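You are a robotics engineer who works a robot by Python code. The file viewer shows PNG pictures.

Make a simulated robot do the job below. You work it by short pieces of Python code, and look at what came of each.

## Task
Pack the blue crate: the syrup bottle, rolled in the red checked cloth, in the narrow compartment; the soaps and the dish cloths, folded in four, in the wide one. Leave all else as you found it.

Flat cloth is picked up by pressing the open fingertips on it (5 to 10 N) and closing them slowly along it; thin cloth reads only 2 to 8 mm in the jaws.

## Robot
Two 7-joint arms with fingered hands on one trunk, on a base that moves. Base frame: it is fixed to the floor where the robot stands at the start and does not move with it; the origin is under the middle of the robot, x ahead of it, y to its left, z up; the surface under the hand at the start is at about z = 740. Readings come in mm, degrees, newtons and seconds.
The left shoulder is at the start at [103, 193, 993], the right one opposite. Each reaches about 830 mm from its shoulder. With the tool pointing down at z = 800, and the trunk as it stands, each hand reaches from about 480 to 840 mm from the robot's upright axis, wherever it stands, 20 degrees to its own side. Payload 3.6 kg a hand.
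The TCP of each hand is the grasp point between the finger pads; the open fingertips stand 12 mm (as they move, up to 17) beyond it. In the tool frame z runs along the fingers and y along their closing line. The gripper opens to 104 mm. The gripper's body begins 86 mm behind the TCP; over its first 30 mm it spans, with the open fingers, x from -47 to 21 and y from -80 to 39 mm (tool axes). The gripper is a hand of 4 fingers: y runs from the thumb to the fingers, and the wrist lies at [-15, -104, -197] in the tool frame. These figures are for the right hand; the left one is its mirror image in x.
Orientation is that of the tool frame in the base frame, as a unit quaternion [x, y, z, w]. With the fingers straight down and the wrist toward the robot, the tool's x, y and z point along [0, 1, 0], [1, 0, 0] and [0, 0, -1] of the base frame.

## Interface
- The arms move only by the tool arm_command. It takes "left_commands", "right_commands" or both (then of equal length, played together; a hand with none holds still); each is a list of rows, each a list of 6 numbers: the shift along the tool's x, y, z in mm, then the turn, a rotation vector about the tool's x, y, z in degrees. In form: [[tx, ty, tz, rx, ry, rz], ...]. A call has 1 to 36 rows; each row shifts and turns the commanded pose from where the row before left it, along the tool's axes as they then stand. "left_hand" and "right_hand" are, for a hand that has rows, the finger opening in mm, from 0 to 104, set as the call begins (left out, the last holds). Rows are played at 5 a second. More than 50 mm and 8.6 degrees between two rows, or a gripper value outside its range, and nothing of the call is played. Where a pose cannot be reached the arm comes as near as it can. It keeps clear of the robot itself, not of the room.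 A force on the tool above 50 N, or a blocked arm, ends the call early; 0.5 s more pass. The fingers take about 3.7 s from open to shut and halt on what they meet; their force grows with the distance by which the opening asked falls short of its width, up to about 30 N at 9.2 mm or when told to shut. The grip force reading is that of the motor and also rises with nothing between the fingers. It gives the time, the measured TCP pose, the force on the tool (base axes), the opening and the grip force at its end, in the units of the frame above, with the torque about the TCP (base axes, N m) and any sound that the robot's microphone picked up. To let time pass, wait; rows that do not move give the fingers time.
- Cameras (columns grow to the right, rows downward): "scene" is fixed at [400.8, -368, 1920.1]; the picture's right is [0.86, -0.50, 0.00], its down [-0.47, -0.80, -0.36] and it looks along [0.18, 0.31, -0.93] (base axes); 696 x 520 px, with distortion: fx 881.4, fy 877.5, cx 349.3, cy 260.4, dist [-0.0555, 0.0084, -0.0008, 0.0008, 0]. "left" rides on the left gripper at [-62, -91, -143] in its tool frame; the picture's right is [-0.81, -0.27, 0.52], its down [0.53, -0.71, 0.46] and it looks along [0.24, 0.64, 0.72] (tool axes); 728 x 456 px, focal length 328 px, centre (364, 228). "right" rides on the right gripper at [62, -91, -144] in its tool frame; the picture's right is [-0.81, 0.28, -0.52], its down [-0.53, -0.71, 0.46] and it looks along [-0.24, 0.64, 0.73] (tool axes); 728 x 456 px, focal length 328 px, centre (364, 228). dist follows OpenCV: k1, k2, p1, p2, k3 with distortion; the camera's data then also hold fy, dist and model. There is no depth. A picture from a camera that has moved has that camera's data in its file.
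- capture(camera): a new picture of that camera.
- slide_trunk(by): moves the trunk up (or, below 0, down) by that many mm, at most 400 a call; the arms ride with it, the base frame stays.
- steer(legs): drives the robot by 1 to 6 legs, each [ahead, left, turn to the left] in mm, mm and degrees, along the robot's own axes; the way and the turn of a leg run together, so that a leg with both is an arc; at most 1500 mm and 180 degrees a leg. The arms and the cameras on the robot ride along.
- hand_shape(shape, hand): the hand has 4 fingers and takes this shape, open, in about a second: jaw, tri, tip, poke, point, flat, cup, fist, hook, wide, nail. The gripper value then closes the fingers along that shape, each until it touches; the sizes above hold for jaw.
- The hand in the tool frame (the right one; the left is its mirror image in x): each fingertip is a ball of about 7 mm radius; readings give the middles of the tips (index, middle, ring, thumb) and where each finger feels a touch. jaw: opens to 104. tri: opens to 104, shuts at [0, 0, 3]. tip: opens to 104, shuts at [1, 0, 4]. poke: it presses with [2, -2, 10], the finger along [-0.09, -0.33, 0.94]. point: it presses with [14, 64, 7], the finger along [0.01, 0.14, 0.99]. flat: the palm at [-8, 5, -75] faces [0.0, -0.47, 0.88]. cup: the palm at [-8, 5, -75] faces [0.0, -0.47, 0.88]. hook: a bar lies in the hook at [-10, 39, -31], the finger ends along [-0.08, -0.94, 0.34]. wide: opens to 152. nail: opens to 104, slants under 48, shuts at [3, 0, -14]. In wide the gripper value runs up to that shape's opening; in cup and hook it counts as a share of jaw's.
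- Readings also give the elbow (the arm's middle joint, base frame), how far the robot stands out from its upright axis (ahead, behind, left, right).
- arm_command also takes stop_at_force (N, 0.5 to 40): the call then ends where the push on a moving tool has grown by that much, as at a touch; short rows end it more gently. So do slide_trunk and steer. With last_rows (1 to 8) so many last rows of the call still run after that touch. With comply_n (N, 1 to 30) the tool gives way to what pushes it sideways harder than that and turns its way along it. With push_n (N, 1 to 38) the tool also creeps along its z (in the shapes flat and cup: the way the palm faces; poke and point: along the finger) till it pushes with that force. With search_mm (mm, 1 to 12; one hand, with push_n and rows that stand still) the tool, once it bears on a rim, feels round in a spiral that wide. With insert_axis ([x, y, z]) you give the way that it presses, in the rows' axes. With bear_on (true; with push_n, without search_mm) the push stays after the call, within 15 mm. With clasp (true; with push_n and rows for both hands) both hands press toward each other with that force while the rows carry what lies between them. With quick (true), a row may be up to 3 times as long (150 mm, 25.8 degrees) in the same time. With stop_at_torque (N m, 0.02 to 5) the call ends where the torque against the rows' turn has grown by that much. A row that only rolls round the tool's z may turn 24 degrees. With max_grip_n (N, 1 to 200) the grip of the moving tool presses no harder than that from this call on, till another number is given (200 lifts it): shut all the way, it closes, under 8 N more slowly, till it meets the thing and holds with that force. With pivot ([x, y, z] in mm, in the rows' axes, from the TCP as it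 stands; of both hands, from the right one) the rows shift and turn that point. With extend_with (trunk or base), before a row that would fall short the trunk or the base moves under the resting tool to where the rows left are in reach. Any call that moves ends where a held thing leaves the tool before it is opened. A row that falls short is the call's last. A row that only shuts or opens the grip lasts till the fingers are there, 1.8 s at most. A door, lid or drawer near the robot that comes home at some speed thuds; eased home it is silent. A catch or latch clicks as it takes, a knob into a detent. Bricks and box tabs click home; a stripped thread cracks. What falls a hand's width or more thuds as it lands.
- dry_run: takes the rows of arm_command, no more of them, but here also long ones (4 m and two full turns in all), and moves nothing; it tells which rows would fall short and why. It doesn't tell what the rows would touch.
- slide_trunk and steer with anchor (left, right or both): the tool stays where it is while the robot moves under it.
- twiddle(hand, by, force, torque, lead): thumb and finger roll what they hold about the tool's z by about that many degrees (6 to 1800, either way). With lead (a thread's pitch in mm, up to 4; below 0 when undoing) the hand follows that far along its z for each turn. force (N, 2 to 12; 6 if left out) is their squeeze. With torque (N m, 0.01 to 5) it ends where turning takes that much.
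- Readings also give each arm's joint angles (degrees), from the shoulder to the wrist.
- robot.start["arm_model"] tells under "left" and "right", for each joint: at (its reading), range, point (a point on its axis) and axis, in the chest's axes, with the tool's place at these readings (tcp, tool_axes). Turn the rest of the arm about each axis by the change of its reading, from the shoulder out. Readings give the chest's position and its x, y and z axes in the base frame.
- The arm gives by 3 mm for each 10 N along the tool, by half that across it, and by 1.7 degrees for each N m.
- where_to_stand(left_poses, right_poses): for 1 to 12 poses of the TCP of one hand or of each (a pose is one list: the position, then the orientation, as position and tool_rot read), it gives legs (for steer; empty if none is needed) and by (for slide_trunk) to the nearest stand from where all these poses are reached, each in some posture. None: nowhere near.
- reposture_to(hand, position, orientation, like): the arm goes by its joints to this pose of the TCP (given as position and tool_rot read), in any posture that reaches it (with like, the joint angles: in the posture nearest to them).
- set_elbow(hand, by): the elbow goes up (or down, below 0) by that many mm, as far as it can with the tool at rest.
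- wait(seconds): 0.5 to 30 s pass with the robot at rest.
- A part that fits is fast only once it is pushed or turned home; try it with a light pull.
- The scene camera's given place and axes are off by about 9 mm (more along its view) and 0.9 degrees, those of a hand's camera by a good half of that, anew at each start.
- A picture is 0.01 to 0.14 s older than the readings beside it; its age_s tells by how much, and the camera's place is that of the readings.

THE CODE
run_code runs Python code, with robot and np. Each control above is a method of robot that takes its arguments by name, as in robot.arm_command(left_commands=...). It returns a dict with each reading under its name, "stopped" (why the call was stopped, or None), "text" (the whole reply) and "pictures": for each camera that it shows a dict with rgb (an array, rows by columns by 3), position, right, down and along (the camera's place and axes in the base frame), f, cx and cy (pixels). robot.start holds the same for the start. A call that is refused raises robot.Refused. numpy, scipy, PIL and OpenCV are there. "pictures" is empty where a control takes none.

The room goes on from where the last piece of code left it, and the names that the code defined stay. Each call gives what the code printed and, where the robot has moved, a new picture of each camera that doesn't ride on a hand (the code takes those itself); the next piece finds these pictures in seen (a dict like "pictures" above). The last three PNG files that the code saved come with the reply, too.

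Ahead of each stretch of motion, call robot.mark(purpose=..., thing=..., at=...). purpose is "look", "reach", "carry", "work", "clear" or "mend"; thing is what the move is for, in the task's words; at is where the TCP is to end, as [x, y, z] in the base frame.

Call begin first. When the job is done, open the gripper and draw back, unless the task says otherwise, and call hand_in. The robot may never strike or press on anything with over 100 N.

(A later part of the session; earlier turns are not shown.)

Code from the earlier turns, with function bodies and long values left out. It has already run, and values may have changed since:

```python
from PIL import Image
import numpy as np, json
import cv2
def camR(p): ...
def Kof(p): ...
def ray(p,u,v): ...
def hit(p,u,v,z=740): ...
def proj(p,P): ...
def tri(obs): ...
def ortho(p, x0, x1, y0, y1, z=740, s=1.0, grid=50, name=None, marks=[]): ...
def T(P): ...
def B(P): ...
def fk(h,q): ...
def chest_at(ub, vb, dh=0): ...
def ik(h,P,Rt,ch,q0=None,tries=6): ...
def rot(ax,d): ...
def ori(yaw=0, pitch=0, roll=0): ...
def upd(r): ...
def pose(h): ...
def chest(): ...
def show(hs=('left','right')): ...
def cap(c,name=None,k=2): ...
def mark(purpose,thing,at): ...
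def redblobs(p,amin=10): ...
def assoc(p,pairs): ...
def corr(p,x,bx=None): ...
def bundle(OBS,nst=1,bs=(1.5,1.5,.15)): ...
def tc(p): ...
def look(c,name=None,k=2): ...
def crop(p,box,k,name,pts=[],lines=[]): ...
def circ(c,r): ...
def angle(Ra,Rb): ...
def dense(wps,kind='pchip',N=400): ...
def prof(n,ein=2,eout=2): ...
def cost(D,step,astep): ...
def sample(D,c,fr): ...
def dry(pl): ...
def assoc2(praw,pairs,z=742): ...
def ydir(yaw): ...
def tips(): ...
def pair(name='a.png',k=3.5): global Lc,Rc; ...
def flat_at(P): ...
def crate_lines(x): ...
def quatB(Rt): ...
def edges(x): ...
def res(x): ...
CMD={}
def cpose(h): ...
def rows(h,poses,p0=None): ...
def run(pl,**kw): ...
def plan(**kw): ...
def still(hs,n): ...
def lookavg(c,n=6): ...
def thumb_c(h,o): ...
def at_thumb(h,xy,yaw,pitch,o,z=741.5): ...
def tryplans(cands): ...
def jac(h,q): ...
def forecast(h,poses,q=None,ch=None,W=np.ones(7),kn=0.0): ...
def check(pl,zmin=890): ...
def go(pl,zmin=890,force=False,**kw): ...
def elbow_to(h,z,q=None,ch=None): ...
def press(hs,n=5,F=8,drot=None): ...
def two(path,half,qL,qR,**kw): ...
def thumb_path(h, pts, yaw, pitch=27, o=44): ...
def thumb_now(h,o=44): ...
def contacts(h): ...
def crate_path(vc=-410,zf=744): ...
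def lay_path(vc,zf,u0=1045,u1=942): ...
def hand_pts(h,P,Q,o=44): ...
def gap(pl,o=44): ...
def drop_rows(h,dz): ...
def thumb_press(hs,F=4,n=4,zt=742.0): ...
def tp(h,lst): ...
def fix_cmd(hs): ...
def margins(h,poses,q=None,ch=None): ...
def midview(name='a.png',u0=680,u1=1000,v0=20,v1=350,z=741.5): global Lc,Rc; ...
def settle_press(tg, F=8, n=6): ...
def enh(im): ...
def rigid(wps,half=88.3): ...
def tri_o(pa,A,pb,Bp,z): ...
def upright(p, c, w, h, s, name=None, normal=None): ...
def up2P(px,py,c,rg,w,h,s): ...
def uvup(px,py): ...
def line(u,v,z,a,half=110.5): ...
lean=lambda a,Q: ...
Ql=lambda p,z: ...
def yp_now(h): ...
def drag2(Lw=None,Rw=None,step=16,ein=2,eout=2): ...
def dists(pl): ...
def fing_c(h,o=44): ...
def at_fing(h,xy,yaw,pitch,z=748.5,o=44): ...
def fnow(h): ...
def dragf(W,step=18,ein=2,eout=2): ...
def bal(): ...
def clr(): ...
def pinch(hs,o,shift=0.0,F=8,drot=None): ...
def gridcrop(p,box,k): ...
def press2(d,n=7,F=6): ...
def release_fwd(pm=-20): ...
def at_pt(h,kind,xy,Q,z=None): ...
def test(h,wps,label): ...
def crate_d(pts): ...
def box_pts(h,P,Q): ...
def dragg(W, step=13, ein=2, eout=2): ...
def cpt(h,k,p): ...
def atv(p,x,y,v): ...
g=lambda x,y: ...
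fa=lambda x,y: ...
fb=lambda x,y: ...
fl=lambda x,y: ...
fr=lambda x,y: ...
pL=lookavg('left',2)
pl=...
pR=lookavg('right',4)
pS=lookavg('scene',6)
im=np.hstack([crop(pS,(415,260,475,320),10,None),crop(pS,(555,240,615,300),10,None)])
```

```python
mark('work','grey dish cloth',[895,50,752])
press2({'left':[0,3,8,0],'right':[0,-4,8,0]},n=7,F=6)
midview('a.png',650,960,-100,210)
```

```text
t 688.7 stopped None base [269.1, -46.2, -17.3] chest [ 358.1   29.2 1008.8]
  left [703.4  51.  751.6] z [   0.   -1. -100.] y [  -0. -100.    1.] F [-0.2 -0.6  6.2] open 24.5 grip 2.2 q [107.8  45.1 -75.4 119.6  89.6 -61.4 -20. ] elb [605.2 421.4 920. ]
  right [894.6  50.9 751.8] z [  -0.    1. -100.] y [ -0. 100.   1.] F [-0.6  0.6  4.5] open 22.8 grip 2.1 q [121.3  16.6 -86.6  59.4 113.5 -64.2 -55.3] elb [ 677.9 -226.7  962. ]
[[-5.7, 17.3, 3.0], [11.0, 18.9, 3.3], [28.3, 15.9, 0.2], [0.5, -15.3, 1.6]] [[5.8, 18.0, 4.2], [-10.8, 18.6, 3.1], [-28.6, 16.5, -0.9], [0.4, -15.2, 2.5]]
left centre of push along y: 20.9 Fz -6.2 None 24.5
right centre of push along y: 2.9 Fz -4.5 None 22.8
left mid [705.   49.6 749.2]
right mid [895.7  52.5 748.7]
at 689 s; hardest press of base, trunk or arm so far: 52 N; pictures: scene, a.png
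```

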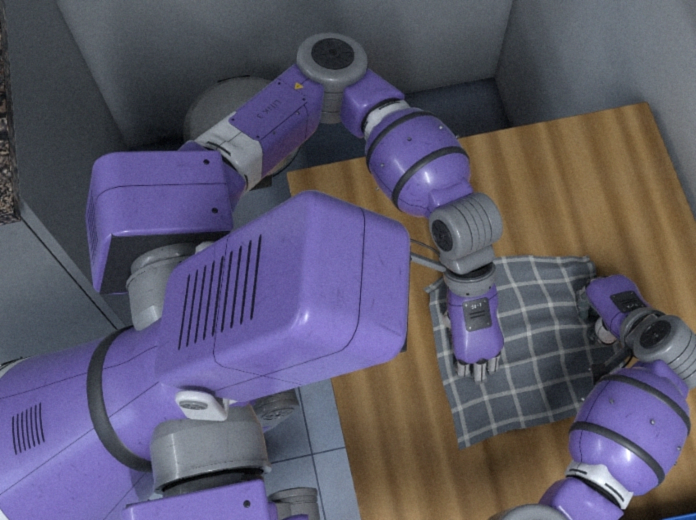

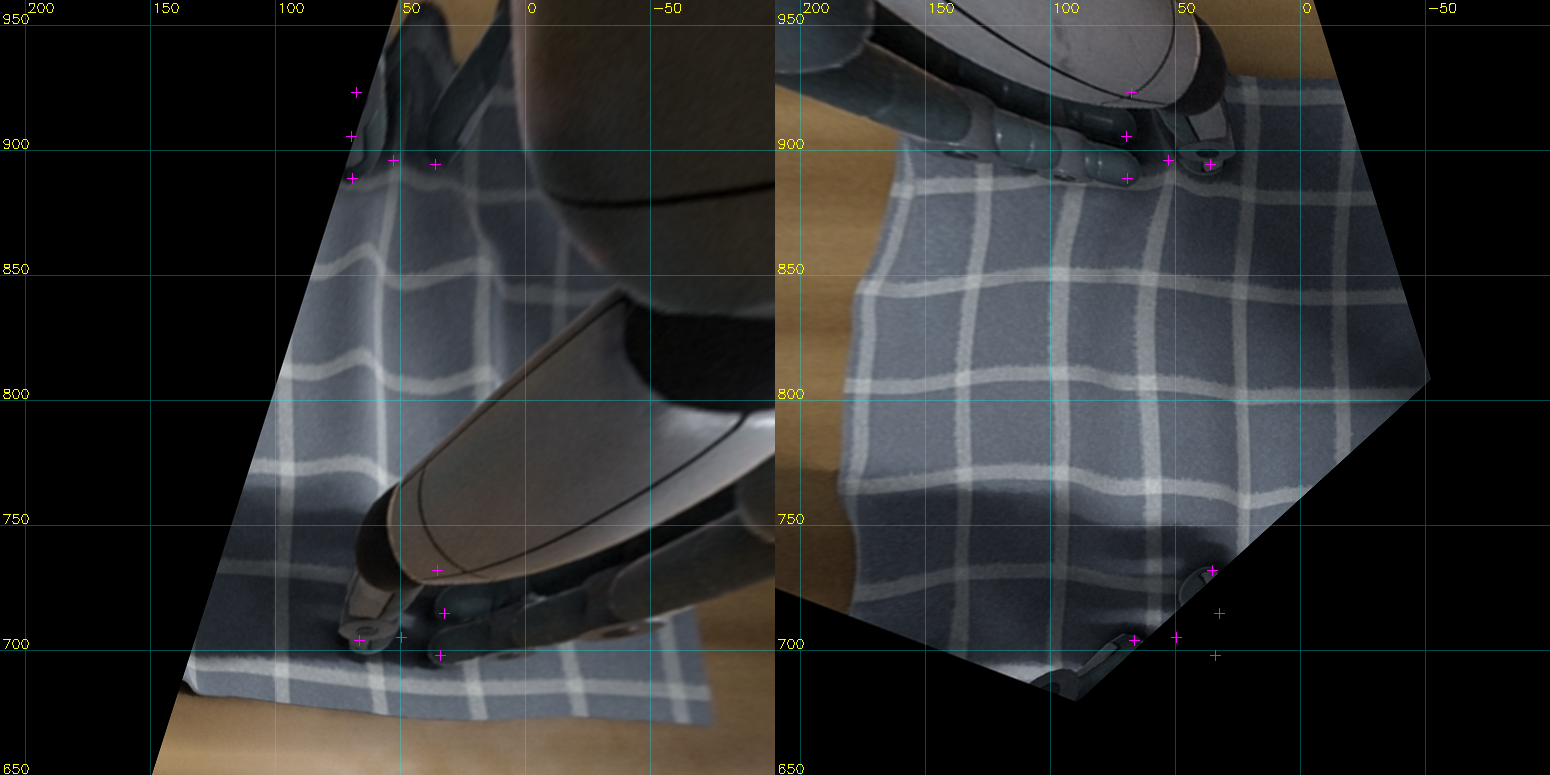

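```python
fix_cmd(['left'])
mark('mend','grey dish cloth',[704,56,752])
pl=plan(left=[([703.5,52,759],ori(-90,0.5)),([704,55.5,761],ori(-90,1.0))],n=4)
go(pl,zmin=860,lh=33); tips()
midview('a.png',650,960,-100,210)
```

```text
>> left joints allow a turn about the tool's z of: [170.0, -160.0] | hardest press of base, trunk or arm so far: 52 N | stops so far: 1
t 690.0 stopped None base [269.1, -46.2, -17.3] chest [ 358.4   29.4 1008.7]
  left [703.9  55.8 760.4] z [  -0.   -2. -100.] y [  -0. -100.    2.] F [-0.2 -0.1 -0.1] open 35.1 grip 0.1 q [108.2  46.2 -74.3 120.   91.4 -61.9 -20.7] elb [601.9 425.6 923. ]
   forecast left [108.3  46.2 -74.4 120.   91.5 -61.7 -20.8] [601.5 425.9 923.8]
[[-5.8, 22.8, 4.2], [11.2, 24.2, 4.5], [27.6, 23.6, -0.5], [-0.3, -25.4, 2.5]] [[5.8, 18.0, 4.2], [-10.8, 18.1, 4.2], [-27.5, 12.5, 0.6], [0.4, -15.2, 2.5]]
left mid [705.1  56.7 757. ]
right mid [895.7  52.4 748.7]
at 690 s; hardest press of base, trunk or arm so far: 52 N; pictures: scene, a.png
```

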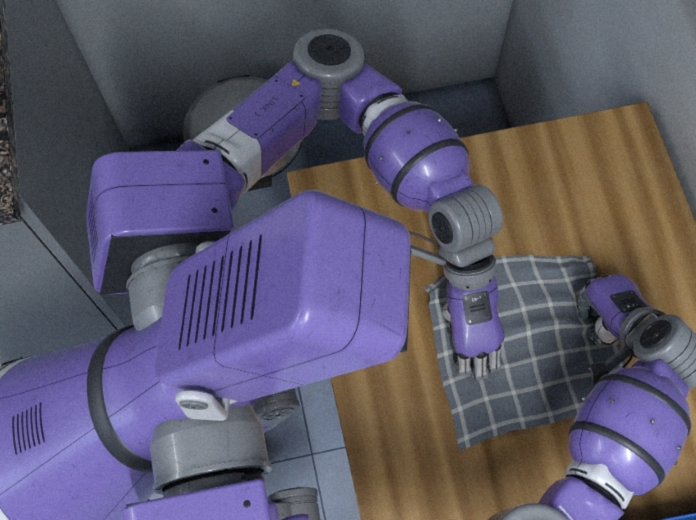

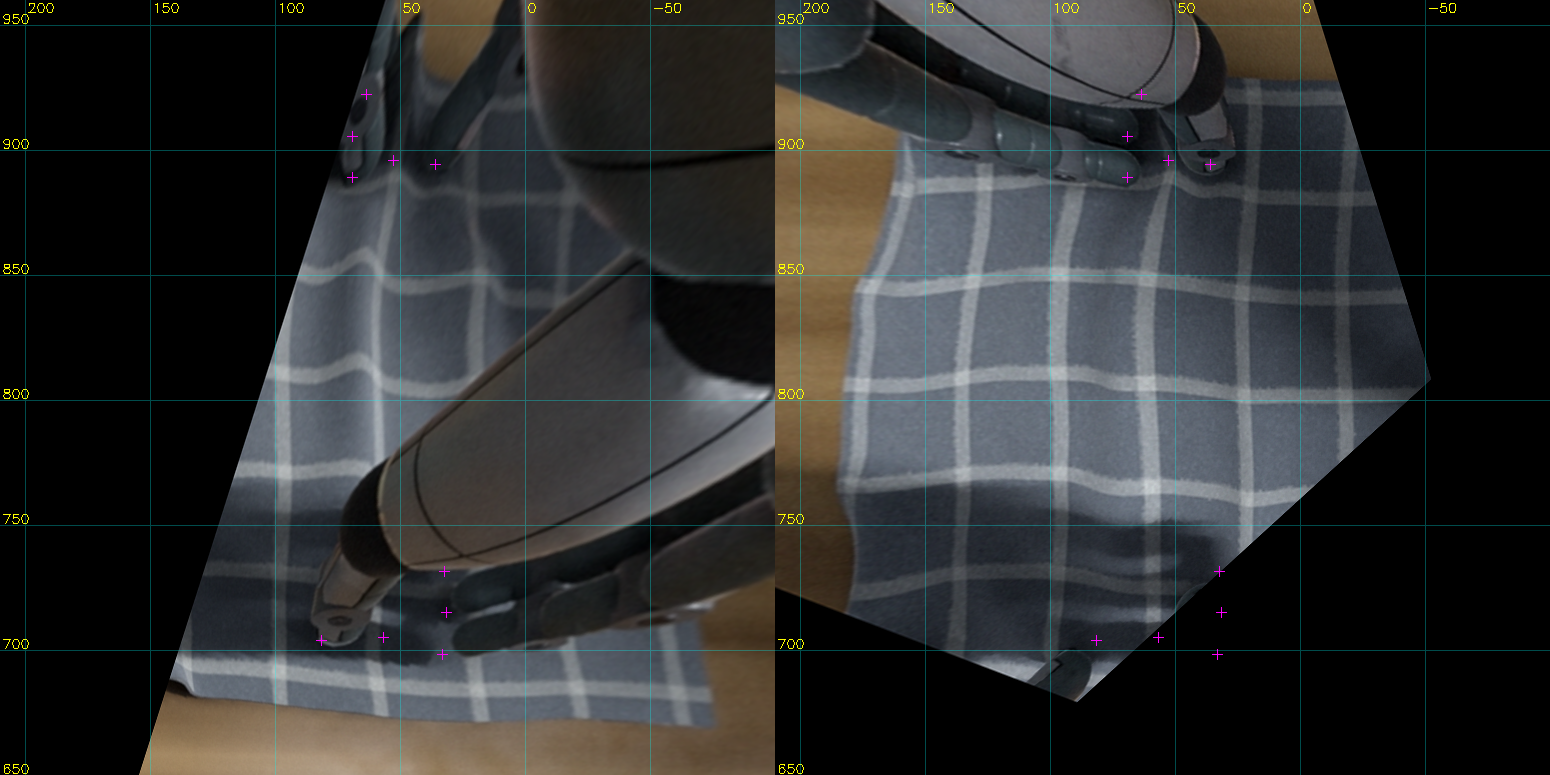

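```python
mark('work','grey dish cloth',[704,56,752])
press2({'left':[0,0.5,5,0],'right':[0,0,0,0]},n=5,F=6)
midview('a.png',650,960,-100,210)
```

```text
t 691.5 stopped None base [269.1, -46.2, -17.3] chest [ 358.2   29.3 1008.7]
  left [704.1  55.3 751.5] z [   0.   -2. -100.] y [  -0. -100.    2.] F [-0.1  0.1  3.9] open 28.7 grip 2.1 q [107.1  46.  -74.7 119.7  90.3 -61.2 -21.2] elb [600.9 425.3 918. ]
  right [894.6  51.  752. ] z [   0.    0. -100.] y [ -0. 100.   0.] F [-0.7  1.2  6.6] open 21.7 grip 0.6 q [121.4  16.6 -86.6  59.5 113.4 -64.2 -55.1] elb [ 677.9 -226.7  962. ]
[[-6.1, 18.2, 3.6], [11.2, 20.4, 2.4], [27.8, 16.7, 0.4], [-1.8, -15.7, 1.7]] [[5.8, 18.0, 4.2], [-10.8, 18.1, 4.2], [-27.5, 12.5, 0.6], [-0.1, -16.1, 2.5]]
left centre of push along y: 10.6 Fz -3.9 None 28.7
right centre of push along y: -11.1 Fz -6.6 None 21.7
left mid [704.5  53.4 749.2]
right mid [895.9  52.  748.7]
at 692 s; hardest press of base, trunk or arm so far: 52 N; pictures: scene, a.png
```

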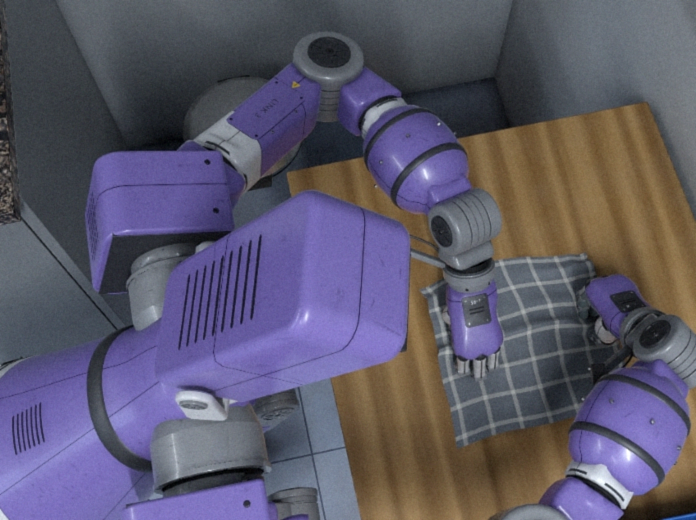

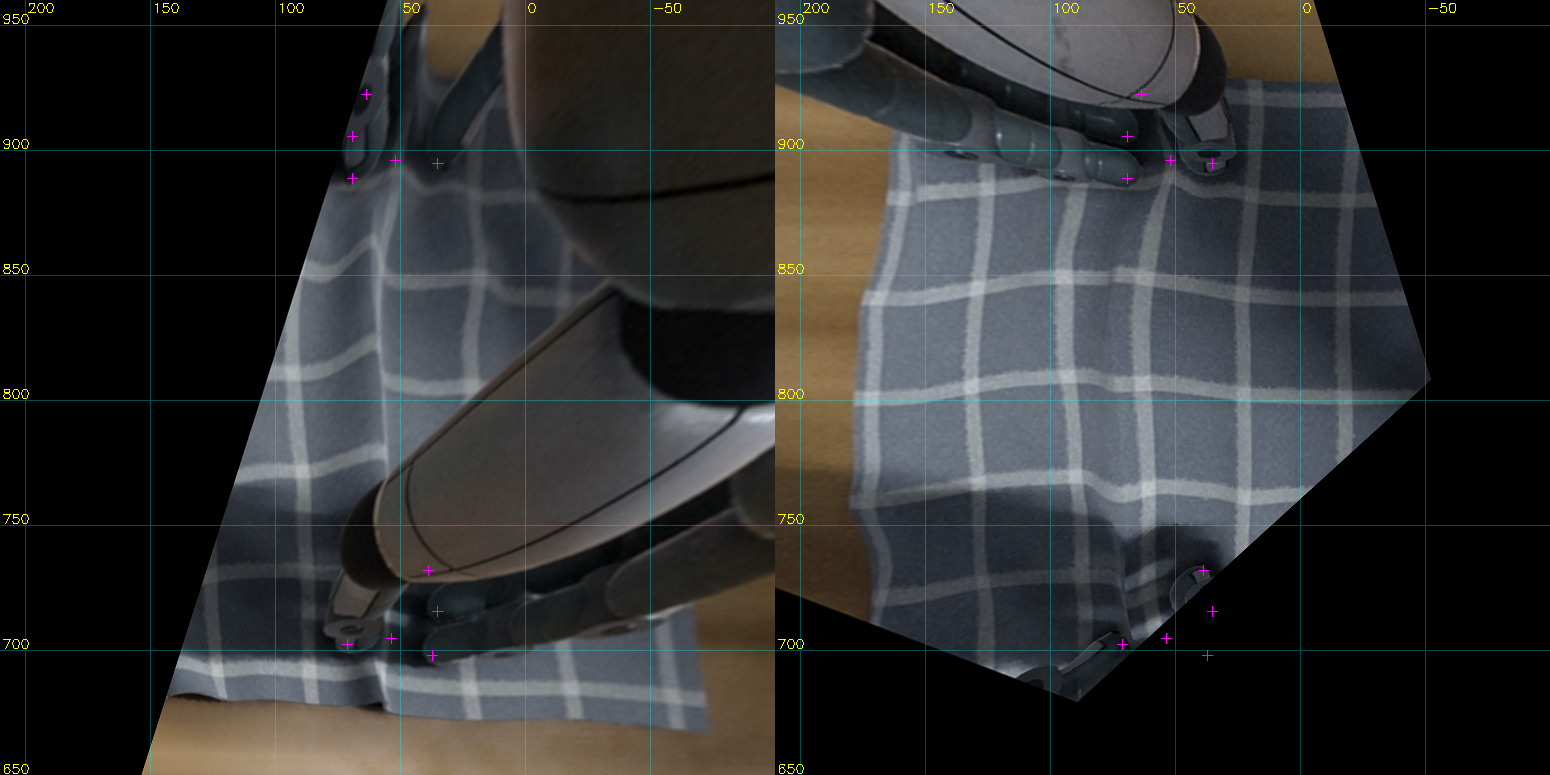

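```python
pinch(['left','right'],24,F=6,drot={'left':-0.2,'right':0.4})
Lc=lookavg('left',2);Rc=lookavg('right',2)
Image.fromarray(cv2.resize(Lc['rgb'],None,fx=2,fy=2,interpolation=cv2.INTER_CUBIC)).save('a.png');Image.fromarray(cv2.resize(Rc['rgb'],None,fx=2,fy=2,interpolation=cv2.INTER_CUBIC)).save('b.png')
```

```text
t 693.0 stopped stopped in row 5 (right hand): the held thing left the tool; the commanded pose is now the measured one base [269.1, -46.2, -17.3] chest [ 358.3   29.3 1008.7]
  left [704.   54.8 751.8] z [  -0.   -2. -100.] y [  -0. -100.    2.] F [-1.4  0.   3.5] open 8.2 grip 30.1 q [107.   46.  -74.6 119.7  90.4 -61.2 -21.2] elb [600.9 425.3 918. ]
  right [895.2  50.7 751.9] z [   0.   -1. -100.] y [  0. 100.  -1.] F [-0.1  0.7  3.1] open 1.7 grip 0.0 q [121.5  16.3 -86.6  59.2 113.  -64.5 -54.9] elb [ 678.6 -225.5  963. ]
[[-1.1, 10.8, 2.4], [10.9, 7.1, 2.2], [27.6, 6.7, 0.2], [1.3, -2.5, -1.5]] [[5.7, 9.3, 2.7], [-11.6, 7.3, 3.3], [-27.9, 2.6, 1.0], [0.4, -4.4, 2.1]]
at 693 s; hardest press of base, trunk or arm so far: 52 N; pictures: scene, a.png, b.png
```

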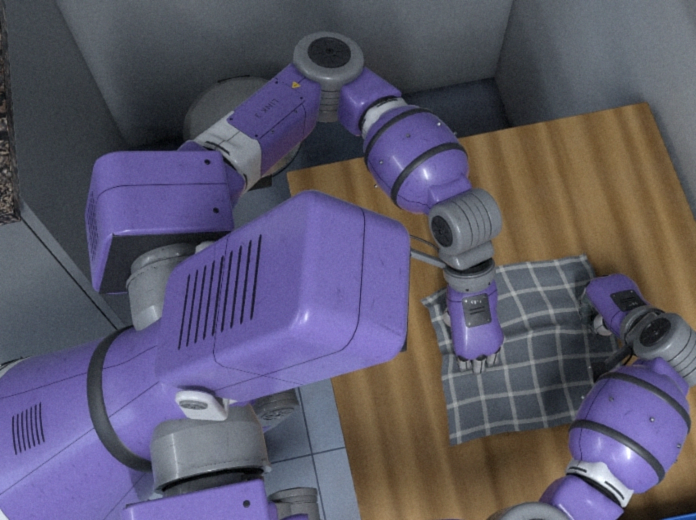

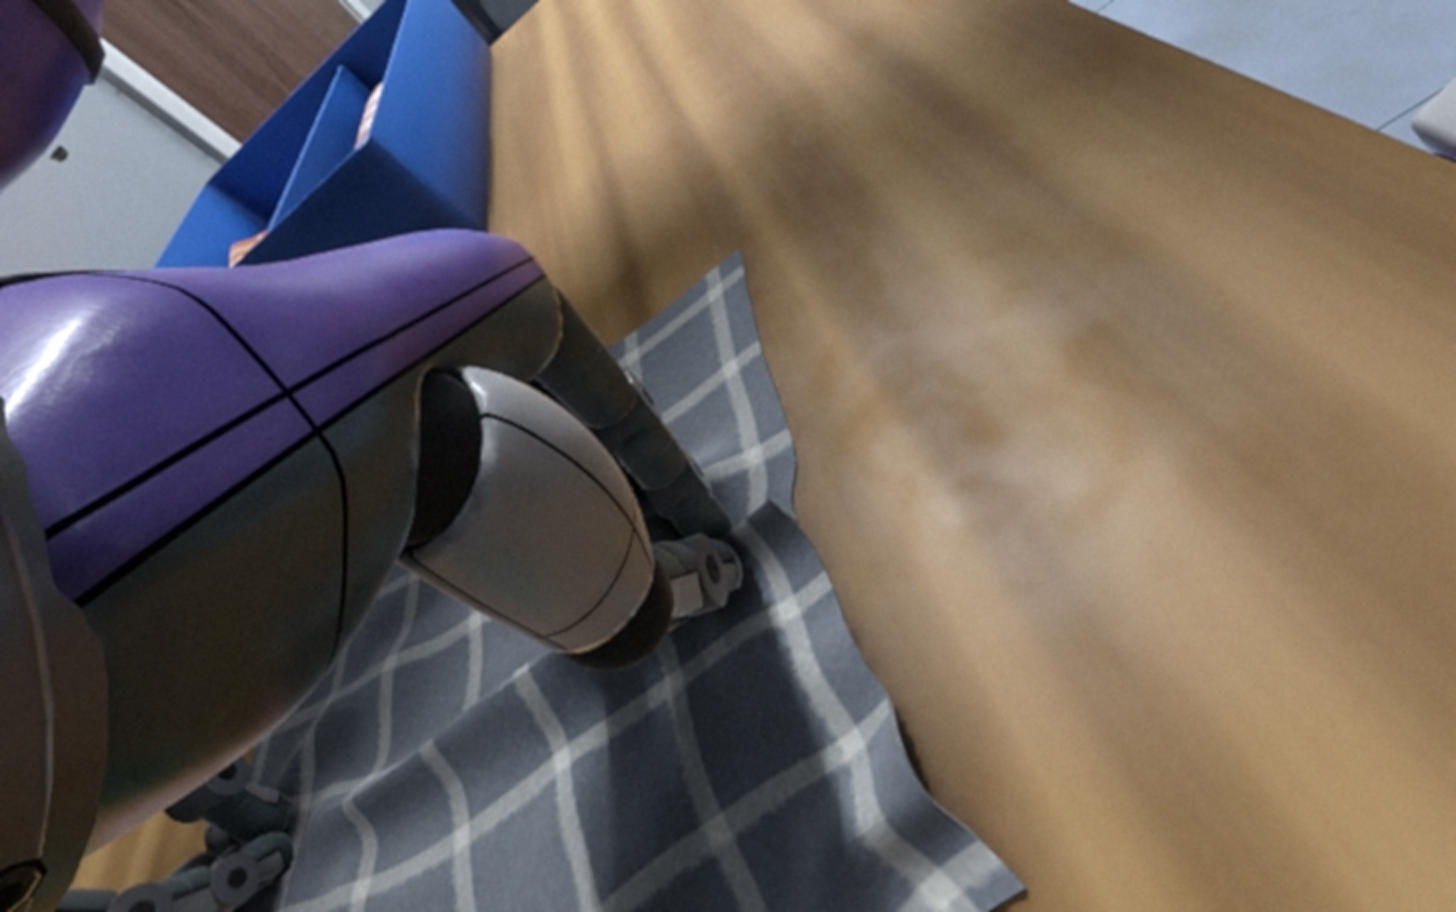

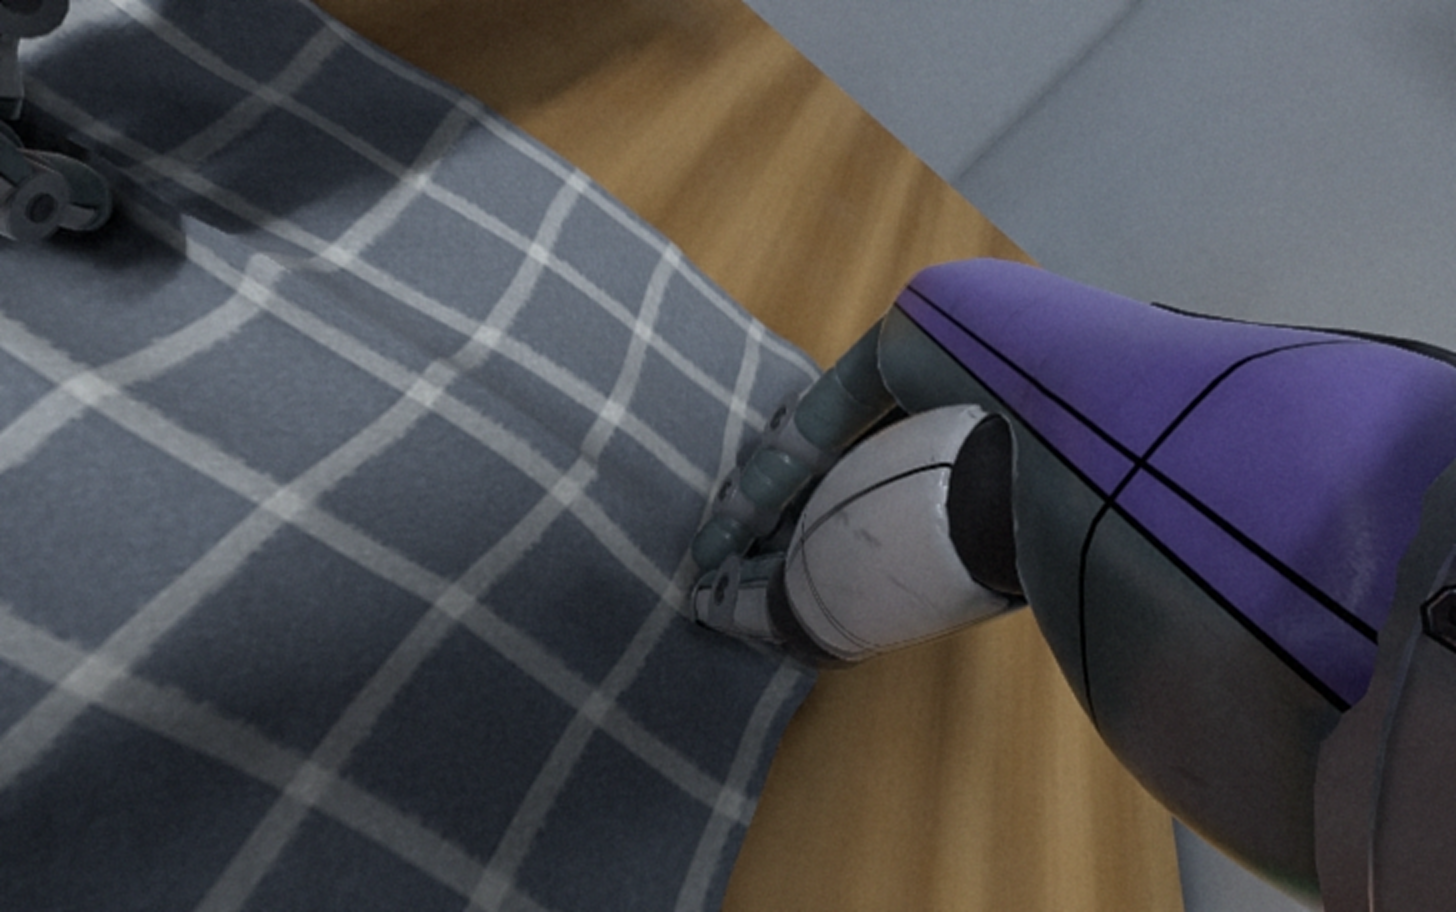

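```python
r=upd(robot.arm_command(right_commands=[[0]*6]*3,right_hand=0,push_n=5,max_grip_n=200)); CMD.clear(); show(); tips()
Lc=lookavg('left',2);Rc=lookavg('right',2)
crop(Rc,(260,200,460,400),5,'b.png'); crop(Lc,(40,340,240,456),5,'a.png');
```

```text
t 696.1 stopped None base [269.1, -46.2, -17.3] chest [ 358.2   29.4 1008.7]
  left [704.9  55.  753.1] z [   0.   -2. -100.] y [   0. -100.    2.] F [0.5 1.5 6.7] open 0.0 grip 30.0 q [107.1  46.  -74.5 119.6  90.5 -61.3 -21.2] elb [600.9 425.3 919. ]
  right [895.4  50.7 752.2] z [   0.   -1. -100.] y [  0. 100.  -1.] F [-0.3  0.4  4.3] open 0.0 grip 29.8 q [121.5  16.3 -86.6  59.1 113.  -64.6 -54.9] elb [ 678.6 -225.5  963. ]
[[-7.5, 11.1, 5.2], [12.3, 4.8, 1.7], [27.9, 0.9, 0.4], [-2.8, -1.5, 0.4]] [[6.8, 3.1, 4.2], [-12.1, 0.6, 3.5], [-27.6, 0.0, 0.3], [-1.7, 1.8, 1.7]]
at 697 s; hardest press of base, trunk or arm so far: 52 N; pictures: scene, b.png, a.png
```

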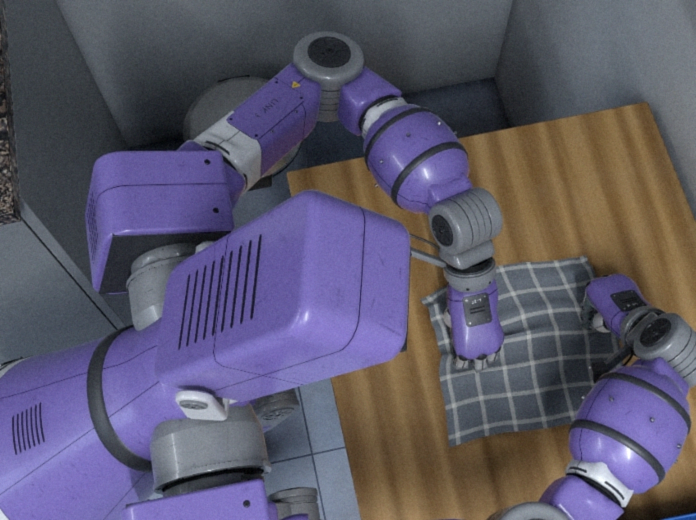

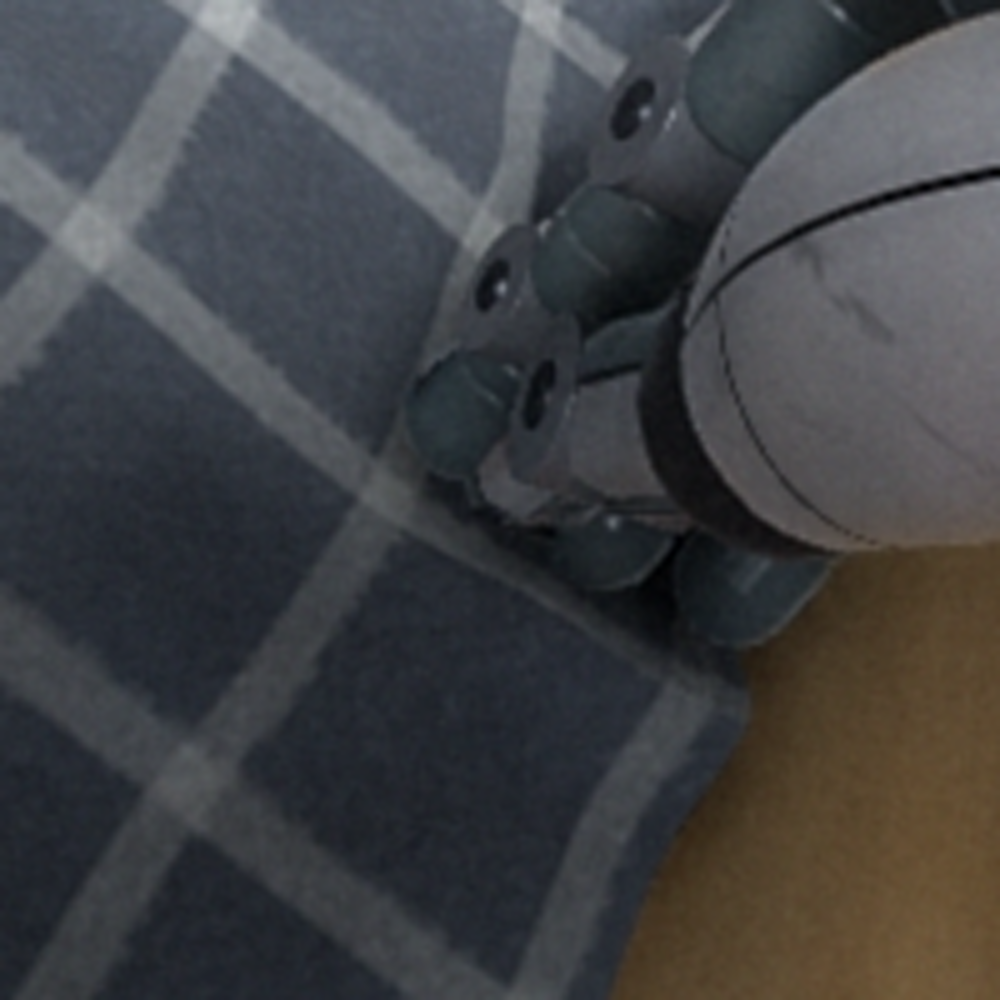

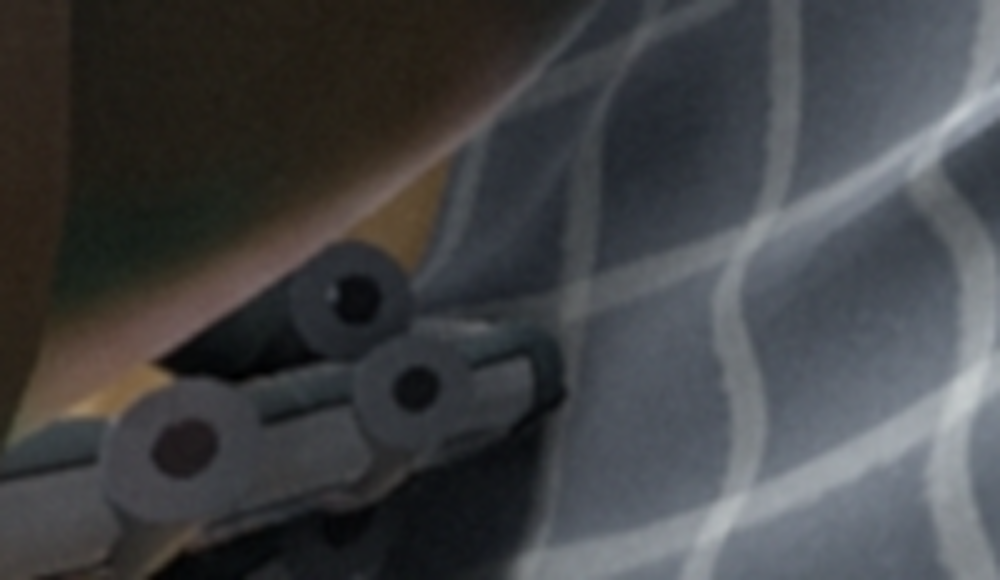

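```python
fix_cmd(['right'])
mark('mend','grey dish cloth',[895,48,765])
pl=plan(right=[([895,50.5,764],ori(90,0)),([895,48,767],ori(90,0.7))],n=8,ein=1)
go(pl,zmin=860,rh=34); tips()
midview('a.png',650,960,-100,210)
```

```text
>> right joints allow a turn about the tool's z of: [180.0, -30.0] | hardest press of base, trunk or arm so far: 52 N | stops so far: 1
t 698.7 stopped None base [269.1, -46.2, -17.3] chest [ 358.4   29.3 1008.7]
  right [894.3  47.7 765.9] z [  -0.    1. -100.] y [ -0. 100.   1.] F [-0.9  0.5 -0.1] open 32.9 grip 0.1 q [122.1  17.3 -85.3  60.2 113.6 -65.7 -54.5] elb [ 678.1 -230.8  967. ]
   forecast right [122.4  17.4 -85.7  60.1 113.9 -65.4 -54.6] [ 677.3 -230.8  968.3]
[[-7.5, 11.1, 5.2], [12.3, 2.8, 2.0], [27.9, 0.9, 0.4], [-2.8, -2.2, 0.6]] [[5.3, 23.7, 3.9], [-10.8, 23.7, 4.3], [-28.3, 24.8, 1.5], [0.4, -24.5, 3.2]]
left mid [704.5  52.3 751.2]
right mid [895.5  47.3 762.2]
at 699 s; hardest press of base, trunk or arm so far: 52 N; pictures: scene, a.png
```

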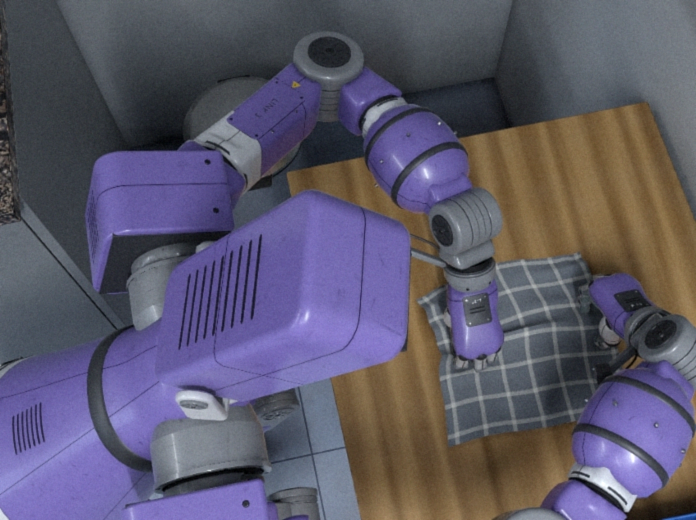

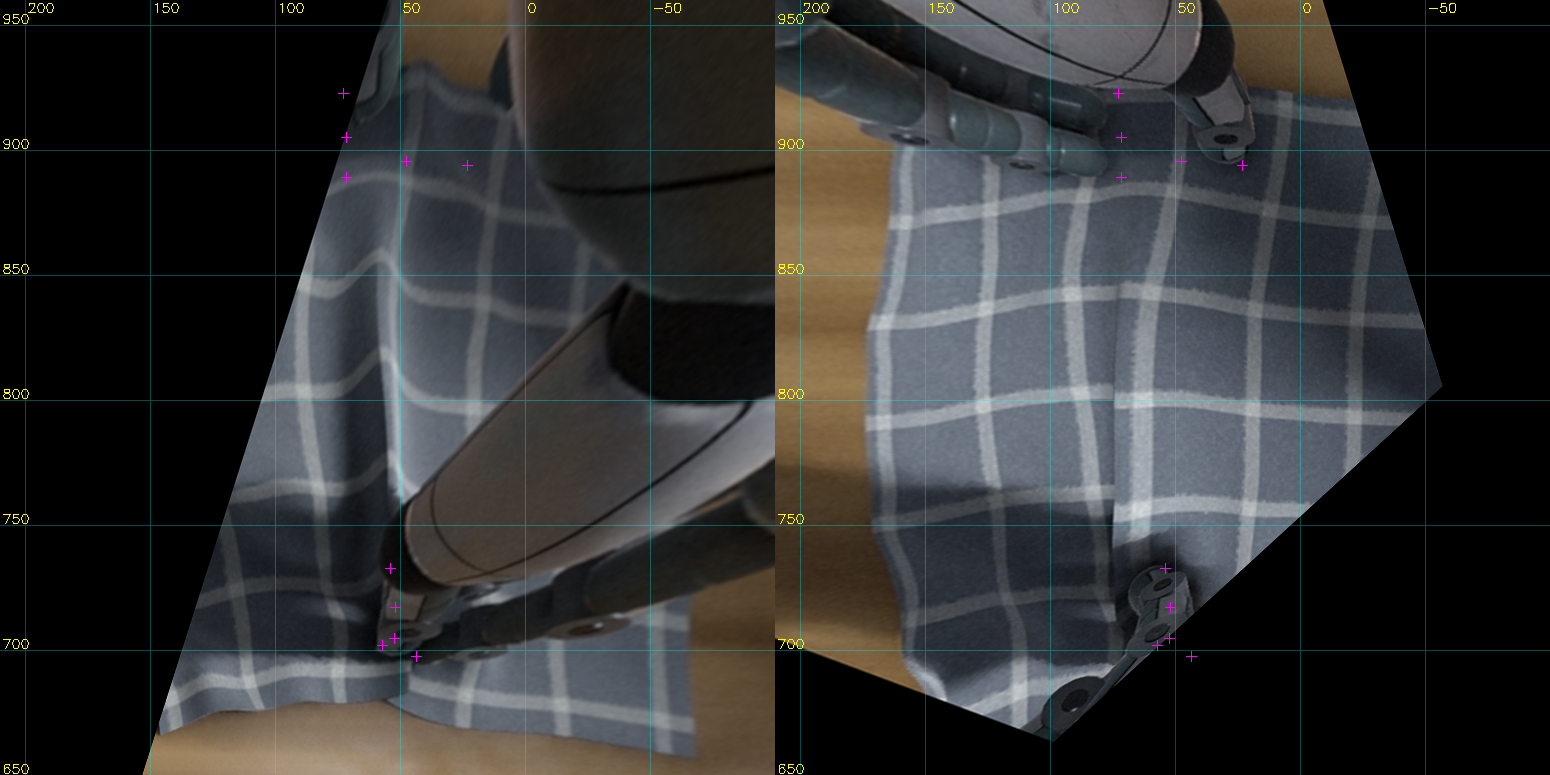

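```python
mark('mend','grey dish cloth',[891,45,752])
press2({'right':[3.5,-2,7,0]},n=6,F=7.5)
midview('a.png',650,960,-100,210)
```

```text
t 700.4 stopped None base [269.1, -46.2, -17.3] chest [ 358.    29.3 1008.7]
  right [891.3  46.3 752.3] z [  -0.    1. -100.] y [  0. 100.   1.] F [-1.3 -0.2  6.6] open 35.7 grip 0.1 q [120.6  17.9 -85.4  61.2 112.5 -64.5 -54.6] elb [ 675.8 -233.6  959. ]
[[-7.5, 11.1, 5.2], [12.3, 2.8, 2.0], [27.9, 0.9, 0.4], [-2.8, -2.2, 0.6]] [[5.3, 23.7, 3.9], [-10.8, 23.7, 4.3], [-28.3, 24.8, 1.5], [0.4, -24.5, 3.2]]
left centre of push along y: 8.7 Fz -6.8 None 0.0
right centre of push along y: -34.3 Fz -6.6 None 35.7
left mid [704.5  52.4 751.2]
right mid [892.5  45.9 748.6]
at 700 s; hardest press of base, trunk or arm so far: 52 N; pictures: scene, a.png
```

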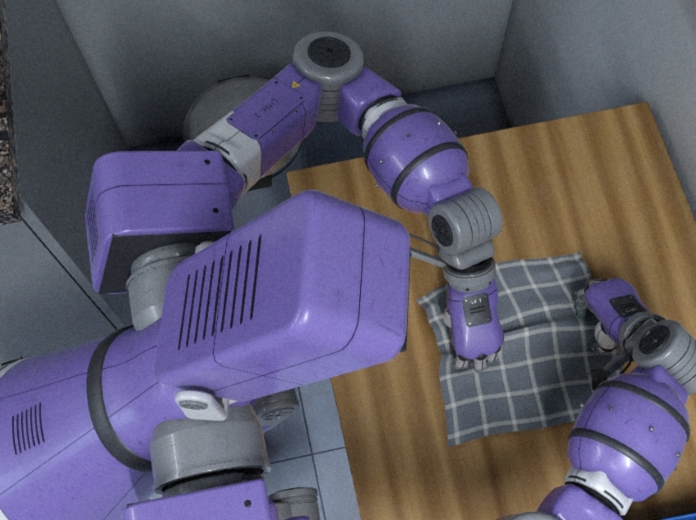

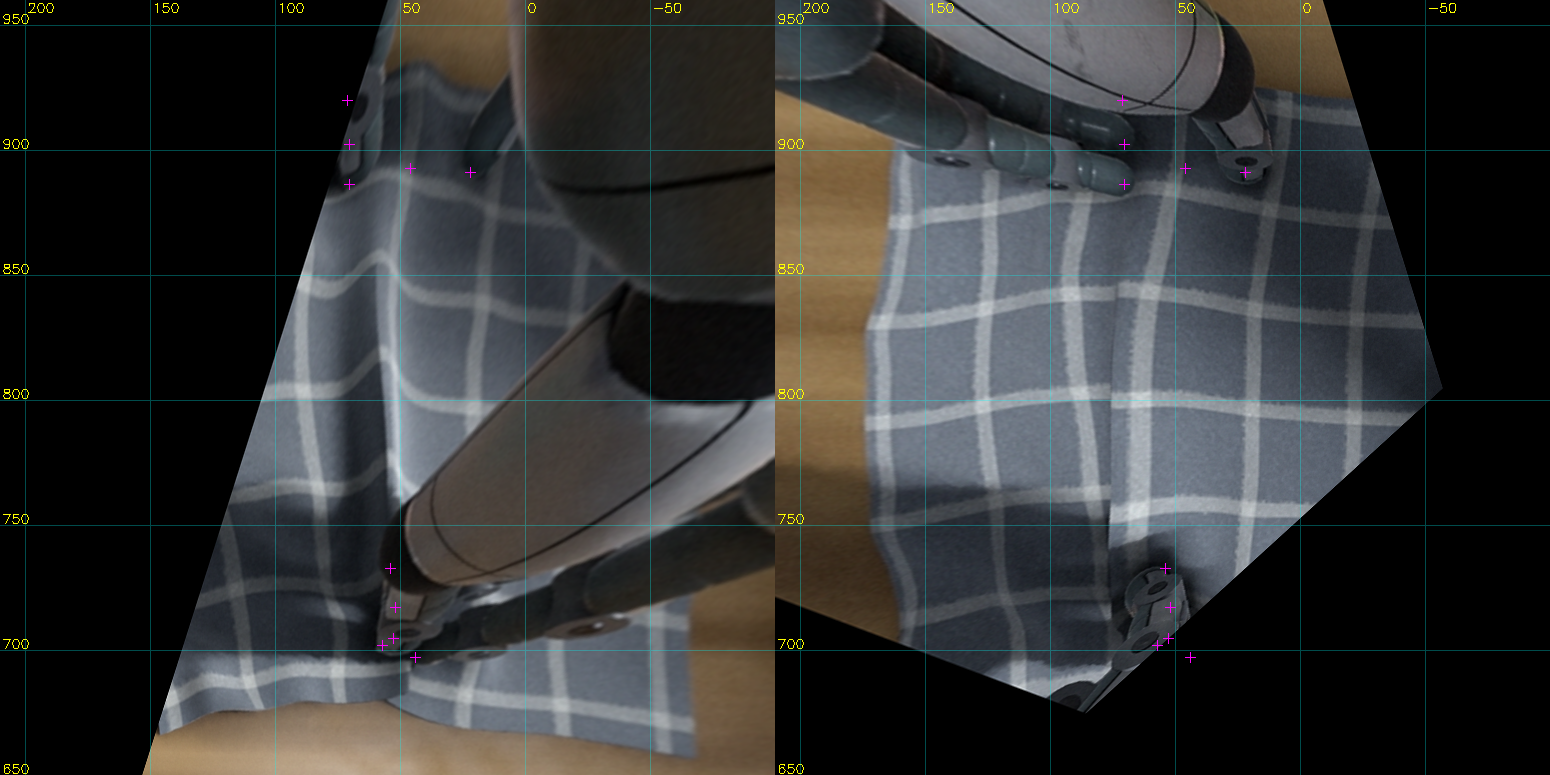

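```python
press2({'right':[0,0,0,0.8]},n=3,F=7.5);
```

```text
t 701.5 stopped None base [269.1, -46.1, -17.3] chest [ 357.8   29.4 1008.8]
  right [891.4  47.5 752.1] z [  -0.    1. -100.] y [  0. 100.   1.] F [-1.8  1.4  6.9] open 27.2 grip 0.5 q [120.7  17.7 -85.4  61.  112.4 -64.5 -54.5] elb [ 676.5 -232.4  959. ]
[[-7.5, 11.1, 5.2], [12.3, 2.8, 2.0], [27.9, 0.9, 0.4], [-2.8, -2.2, 0.6]] [[6.1, 19.7, 3.6], [-11.0, 20.2, 3.7], [-27.9, 15.9, 0.9], [0.6, -17.4, 1.7]]
left centre of push along y: 9.8 Fz -6.7 None 0.0
right centre of push along y: 11.1 Fz -6.9 None 27.2
at 702 s; hardest press of base, trunk or arm so far: 52 N; pictures: scene
```

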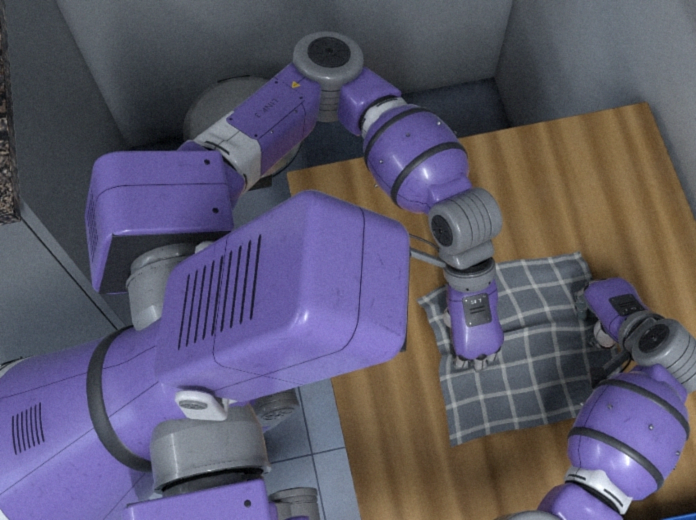

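```python
pinch(['right'],27,F=7.5,drot={'right':-0.3})
Lc=lookavg('left',2);Rc=lookavg('right',2)
crop(Rc,(260,200,460,400),5,'b.png'); crop(Lc,(40,340,240,456),5,'a.png');
```

```text
t 703.6 stopped None base [269.1, -46.2, -17.3] chest [ 357.6   29.2 1008.8]
  right [890.4  46.8 751.3] z [   0.    1. -100.] y [  0. 100.   1.] F [-4.4 -0.5  8.7] open 5.1 grip 29.5 q [120.4  18.  -85.3  61.5 112.3 -64.2 -54.4] elb [ 676.1 -234.6  958. ]
[[-7.5, 11.1, 5.2], [12.3, 2.8, 2.0], [27.9, 0.9, 0.4], [-2.8, -2.2, 0.6]] [[7.5, 5.2, 1.2], [-12.0, 10.3, 2.7], [-26.8, 4.9, -0.1], [-0.9, 3.7, -2.9]]
at 704 s; hardest press of base, trunk or arm so far: 52 N; pictures: scene, b.png, a.png
```

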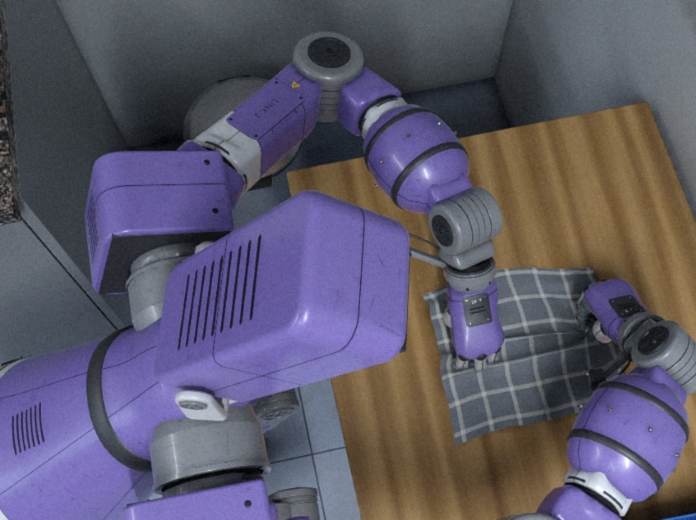

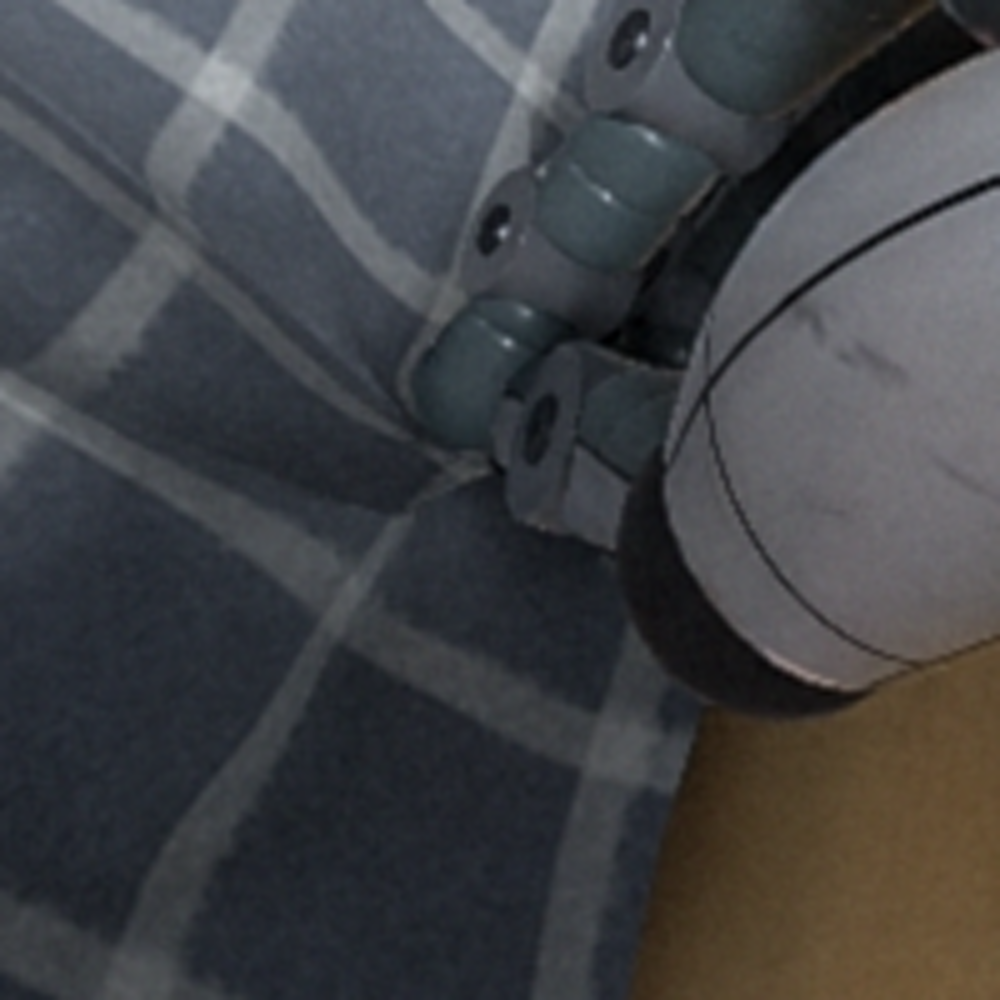

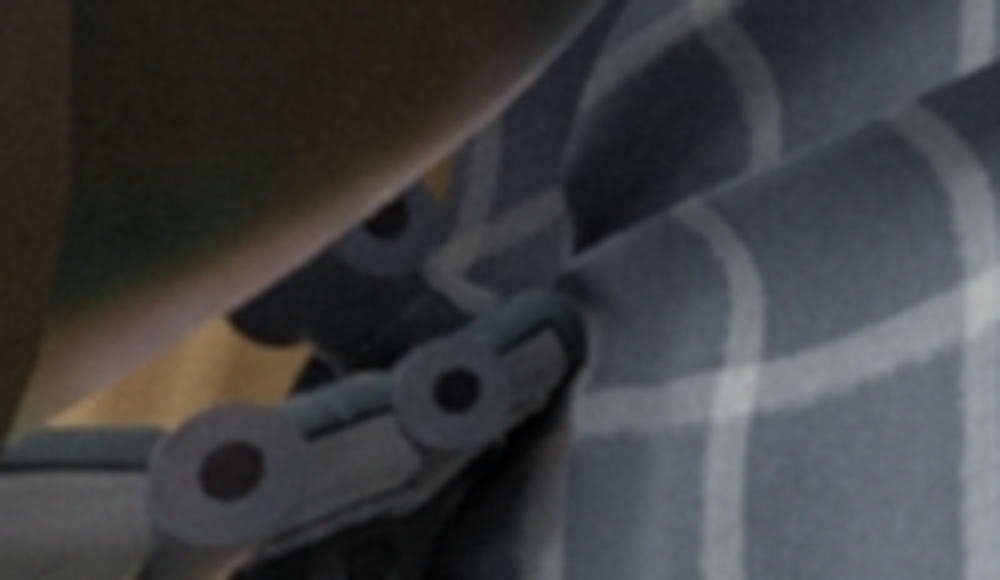

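```python
fix_cmd(['left','right'])
mark('work','grey dish cloth',[884,-30,899])
pl=plan(left=[([707,54,775],ori(-90,1)),([707,42,850],ori(-90,0)),([707,10,893],ori(-90,0)),([707,-30,899],ori(-90,0))],
        right=[([885,48,775],ori(90,0)),([885,40,850],ori(89,0)),([885,10,893],ori(88,0)),([885,-30,899],ori(88,0))],step=18)
go(pl,zmin=860); tips()
Lc=lookavg('left',1);Rc=lookavg('right',1)
Image.fromarray(cv2.resize(Lc['rgb'],None,fx=2,fy=2,interpolation=cv2.INTER_CUBIC)).save('a.png');Image.fromarray(cv2.resize(Rc['rgb'],None,fx=2,fy=2,interpolation=cv2.INTER_CUBIC)).save('b.png')
```

```text
>> left joints allow a turn about the tool's z of: [120.0, -190.0] | right joints allow a turn about the tool's z of: [190.0, -40.0] | hardest press of base, trunk or arm so far: 52 N | stops so far: 1
t 706.6 stopped None base [269.1, -46.2, -17.3] chest [ 358.8   29.1 1008.4]
  left [706.2 -29.9 898.3] z [  -0.    0. -100.] y [  -0. -100.   -0.] F [-0.2  0.2 -0.3] open 0.0 grip 30.0 q [126.   27.5 -68.6 110.7  99.4 -73.2  -5.5] elb [665.8 339.5 996. ]
  right [885.9 -29.9 897.7] z [   0.   -0. -100.] y [  3. 100.  -0.] F [-0.9  0.3 -0.1] open 2.3 grip 30.1 q [134.   27.8 -80.8  66.2 117.8 -78.7 -49.5] elb [ 659.3 -285.7 1030. ]
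   forecast left [126.4  27.8 -69.2 110.6  99.7 -72.4  -6. ] [664.5 340.8 998.6]
   forecast right [134.   27.9 -80.8  66.2 117.9 -78.6 -49.2] [ 658.3 -286.  1031. ]
[[-6.7, 7.0, 3.4], [10.0, 2.0, 1.6], [27.9, 0.9, 0.4], [-1.3, 4.2, -2.0]] [[6.1, 5.1, 1.8], [-12.2, 10.9, 5.4], [-26.6, 2.9, 1.1], [-2.0, 5.0, -2.8]]
at 707 s; hardest press of base, trunk or arm so far: 52 N; pictures: scene, a.png, b.png
```

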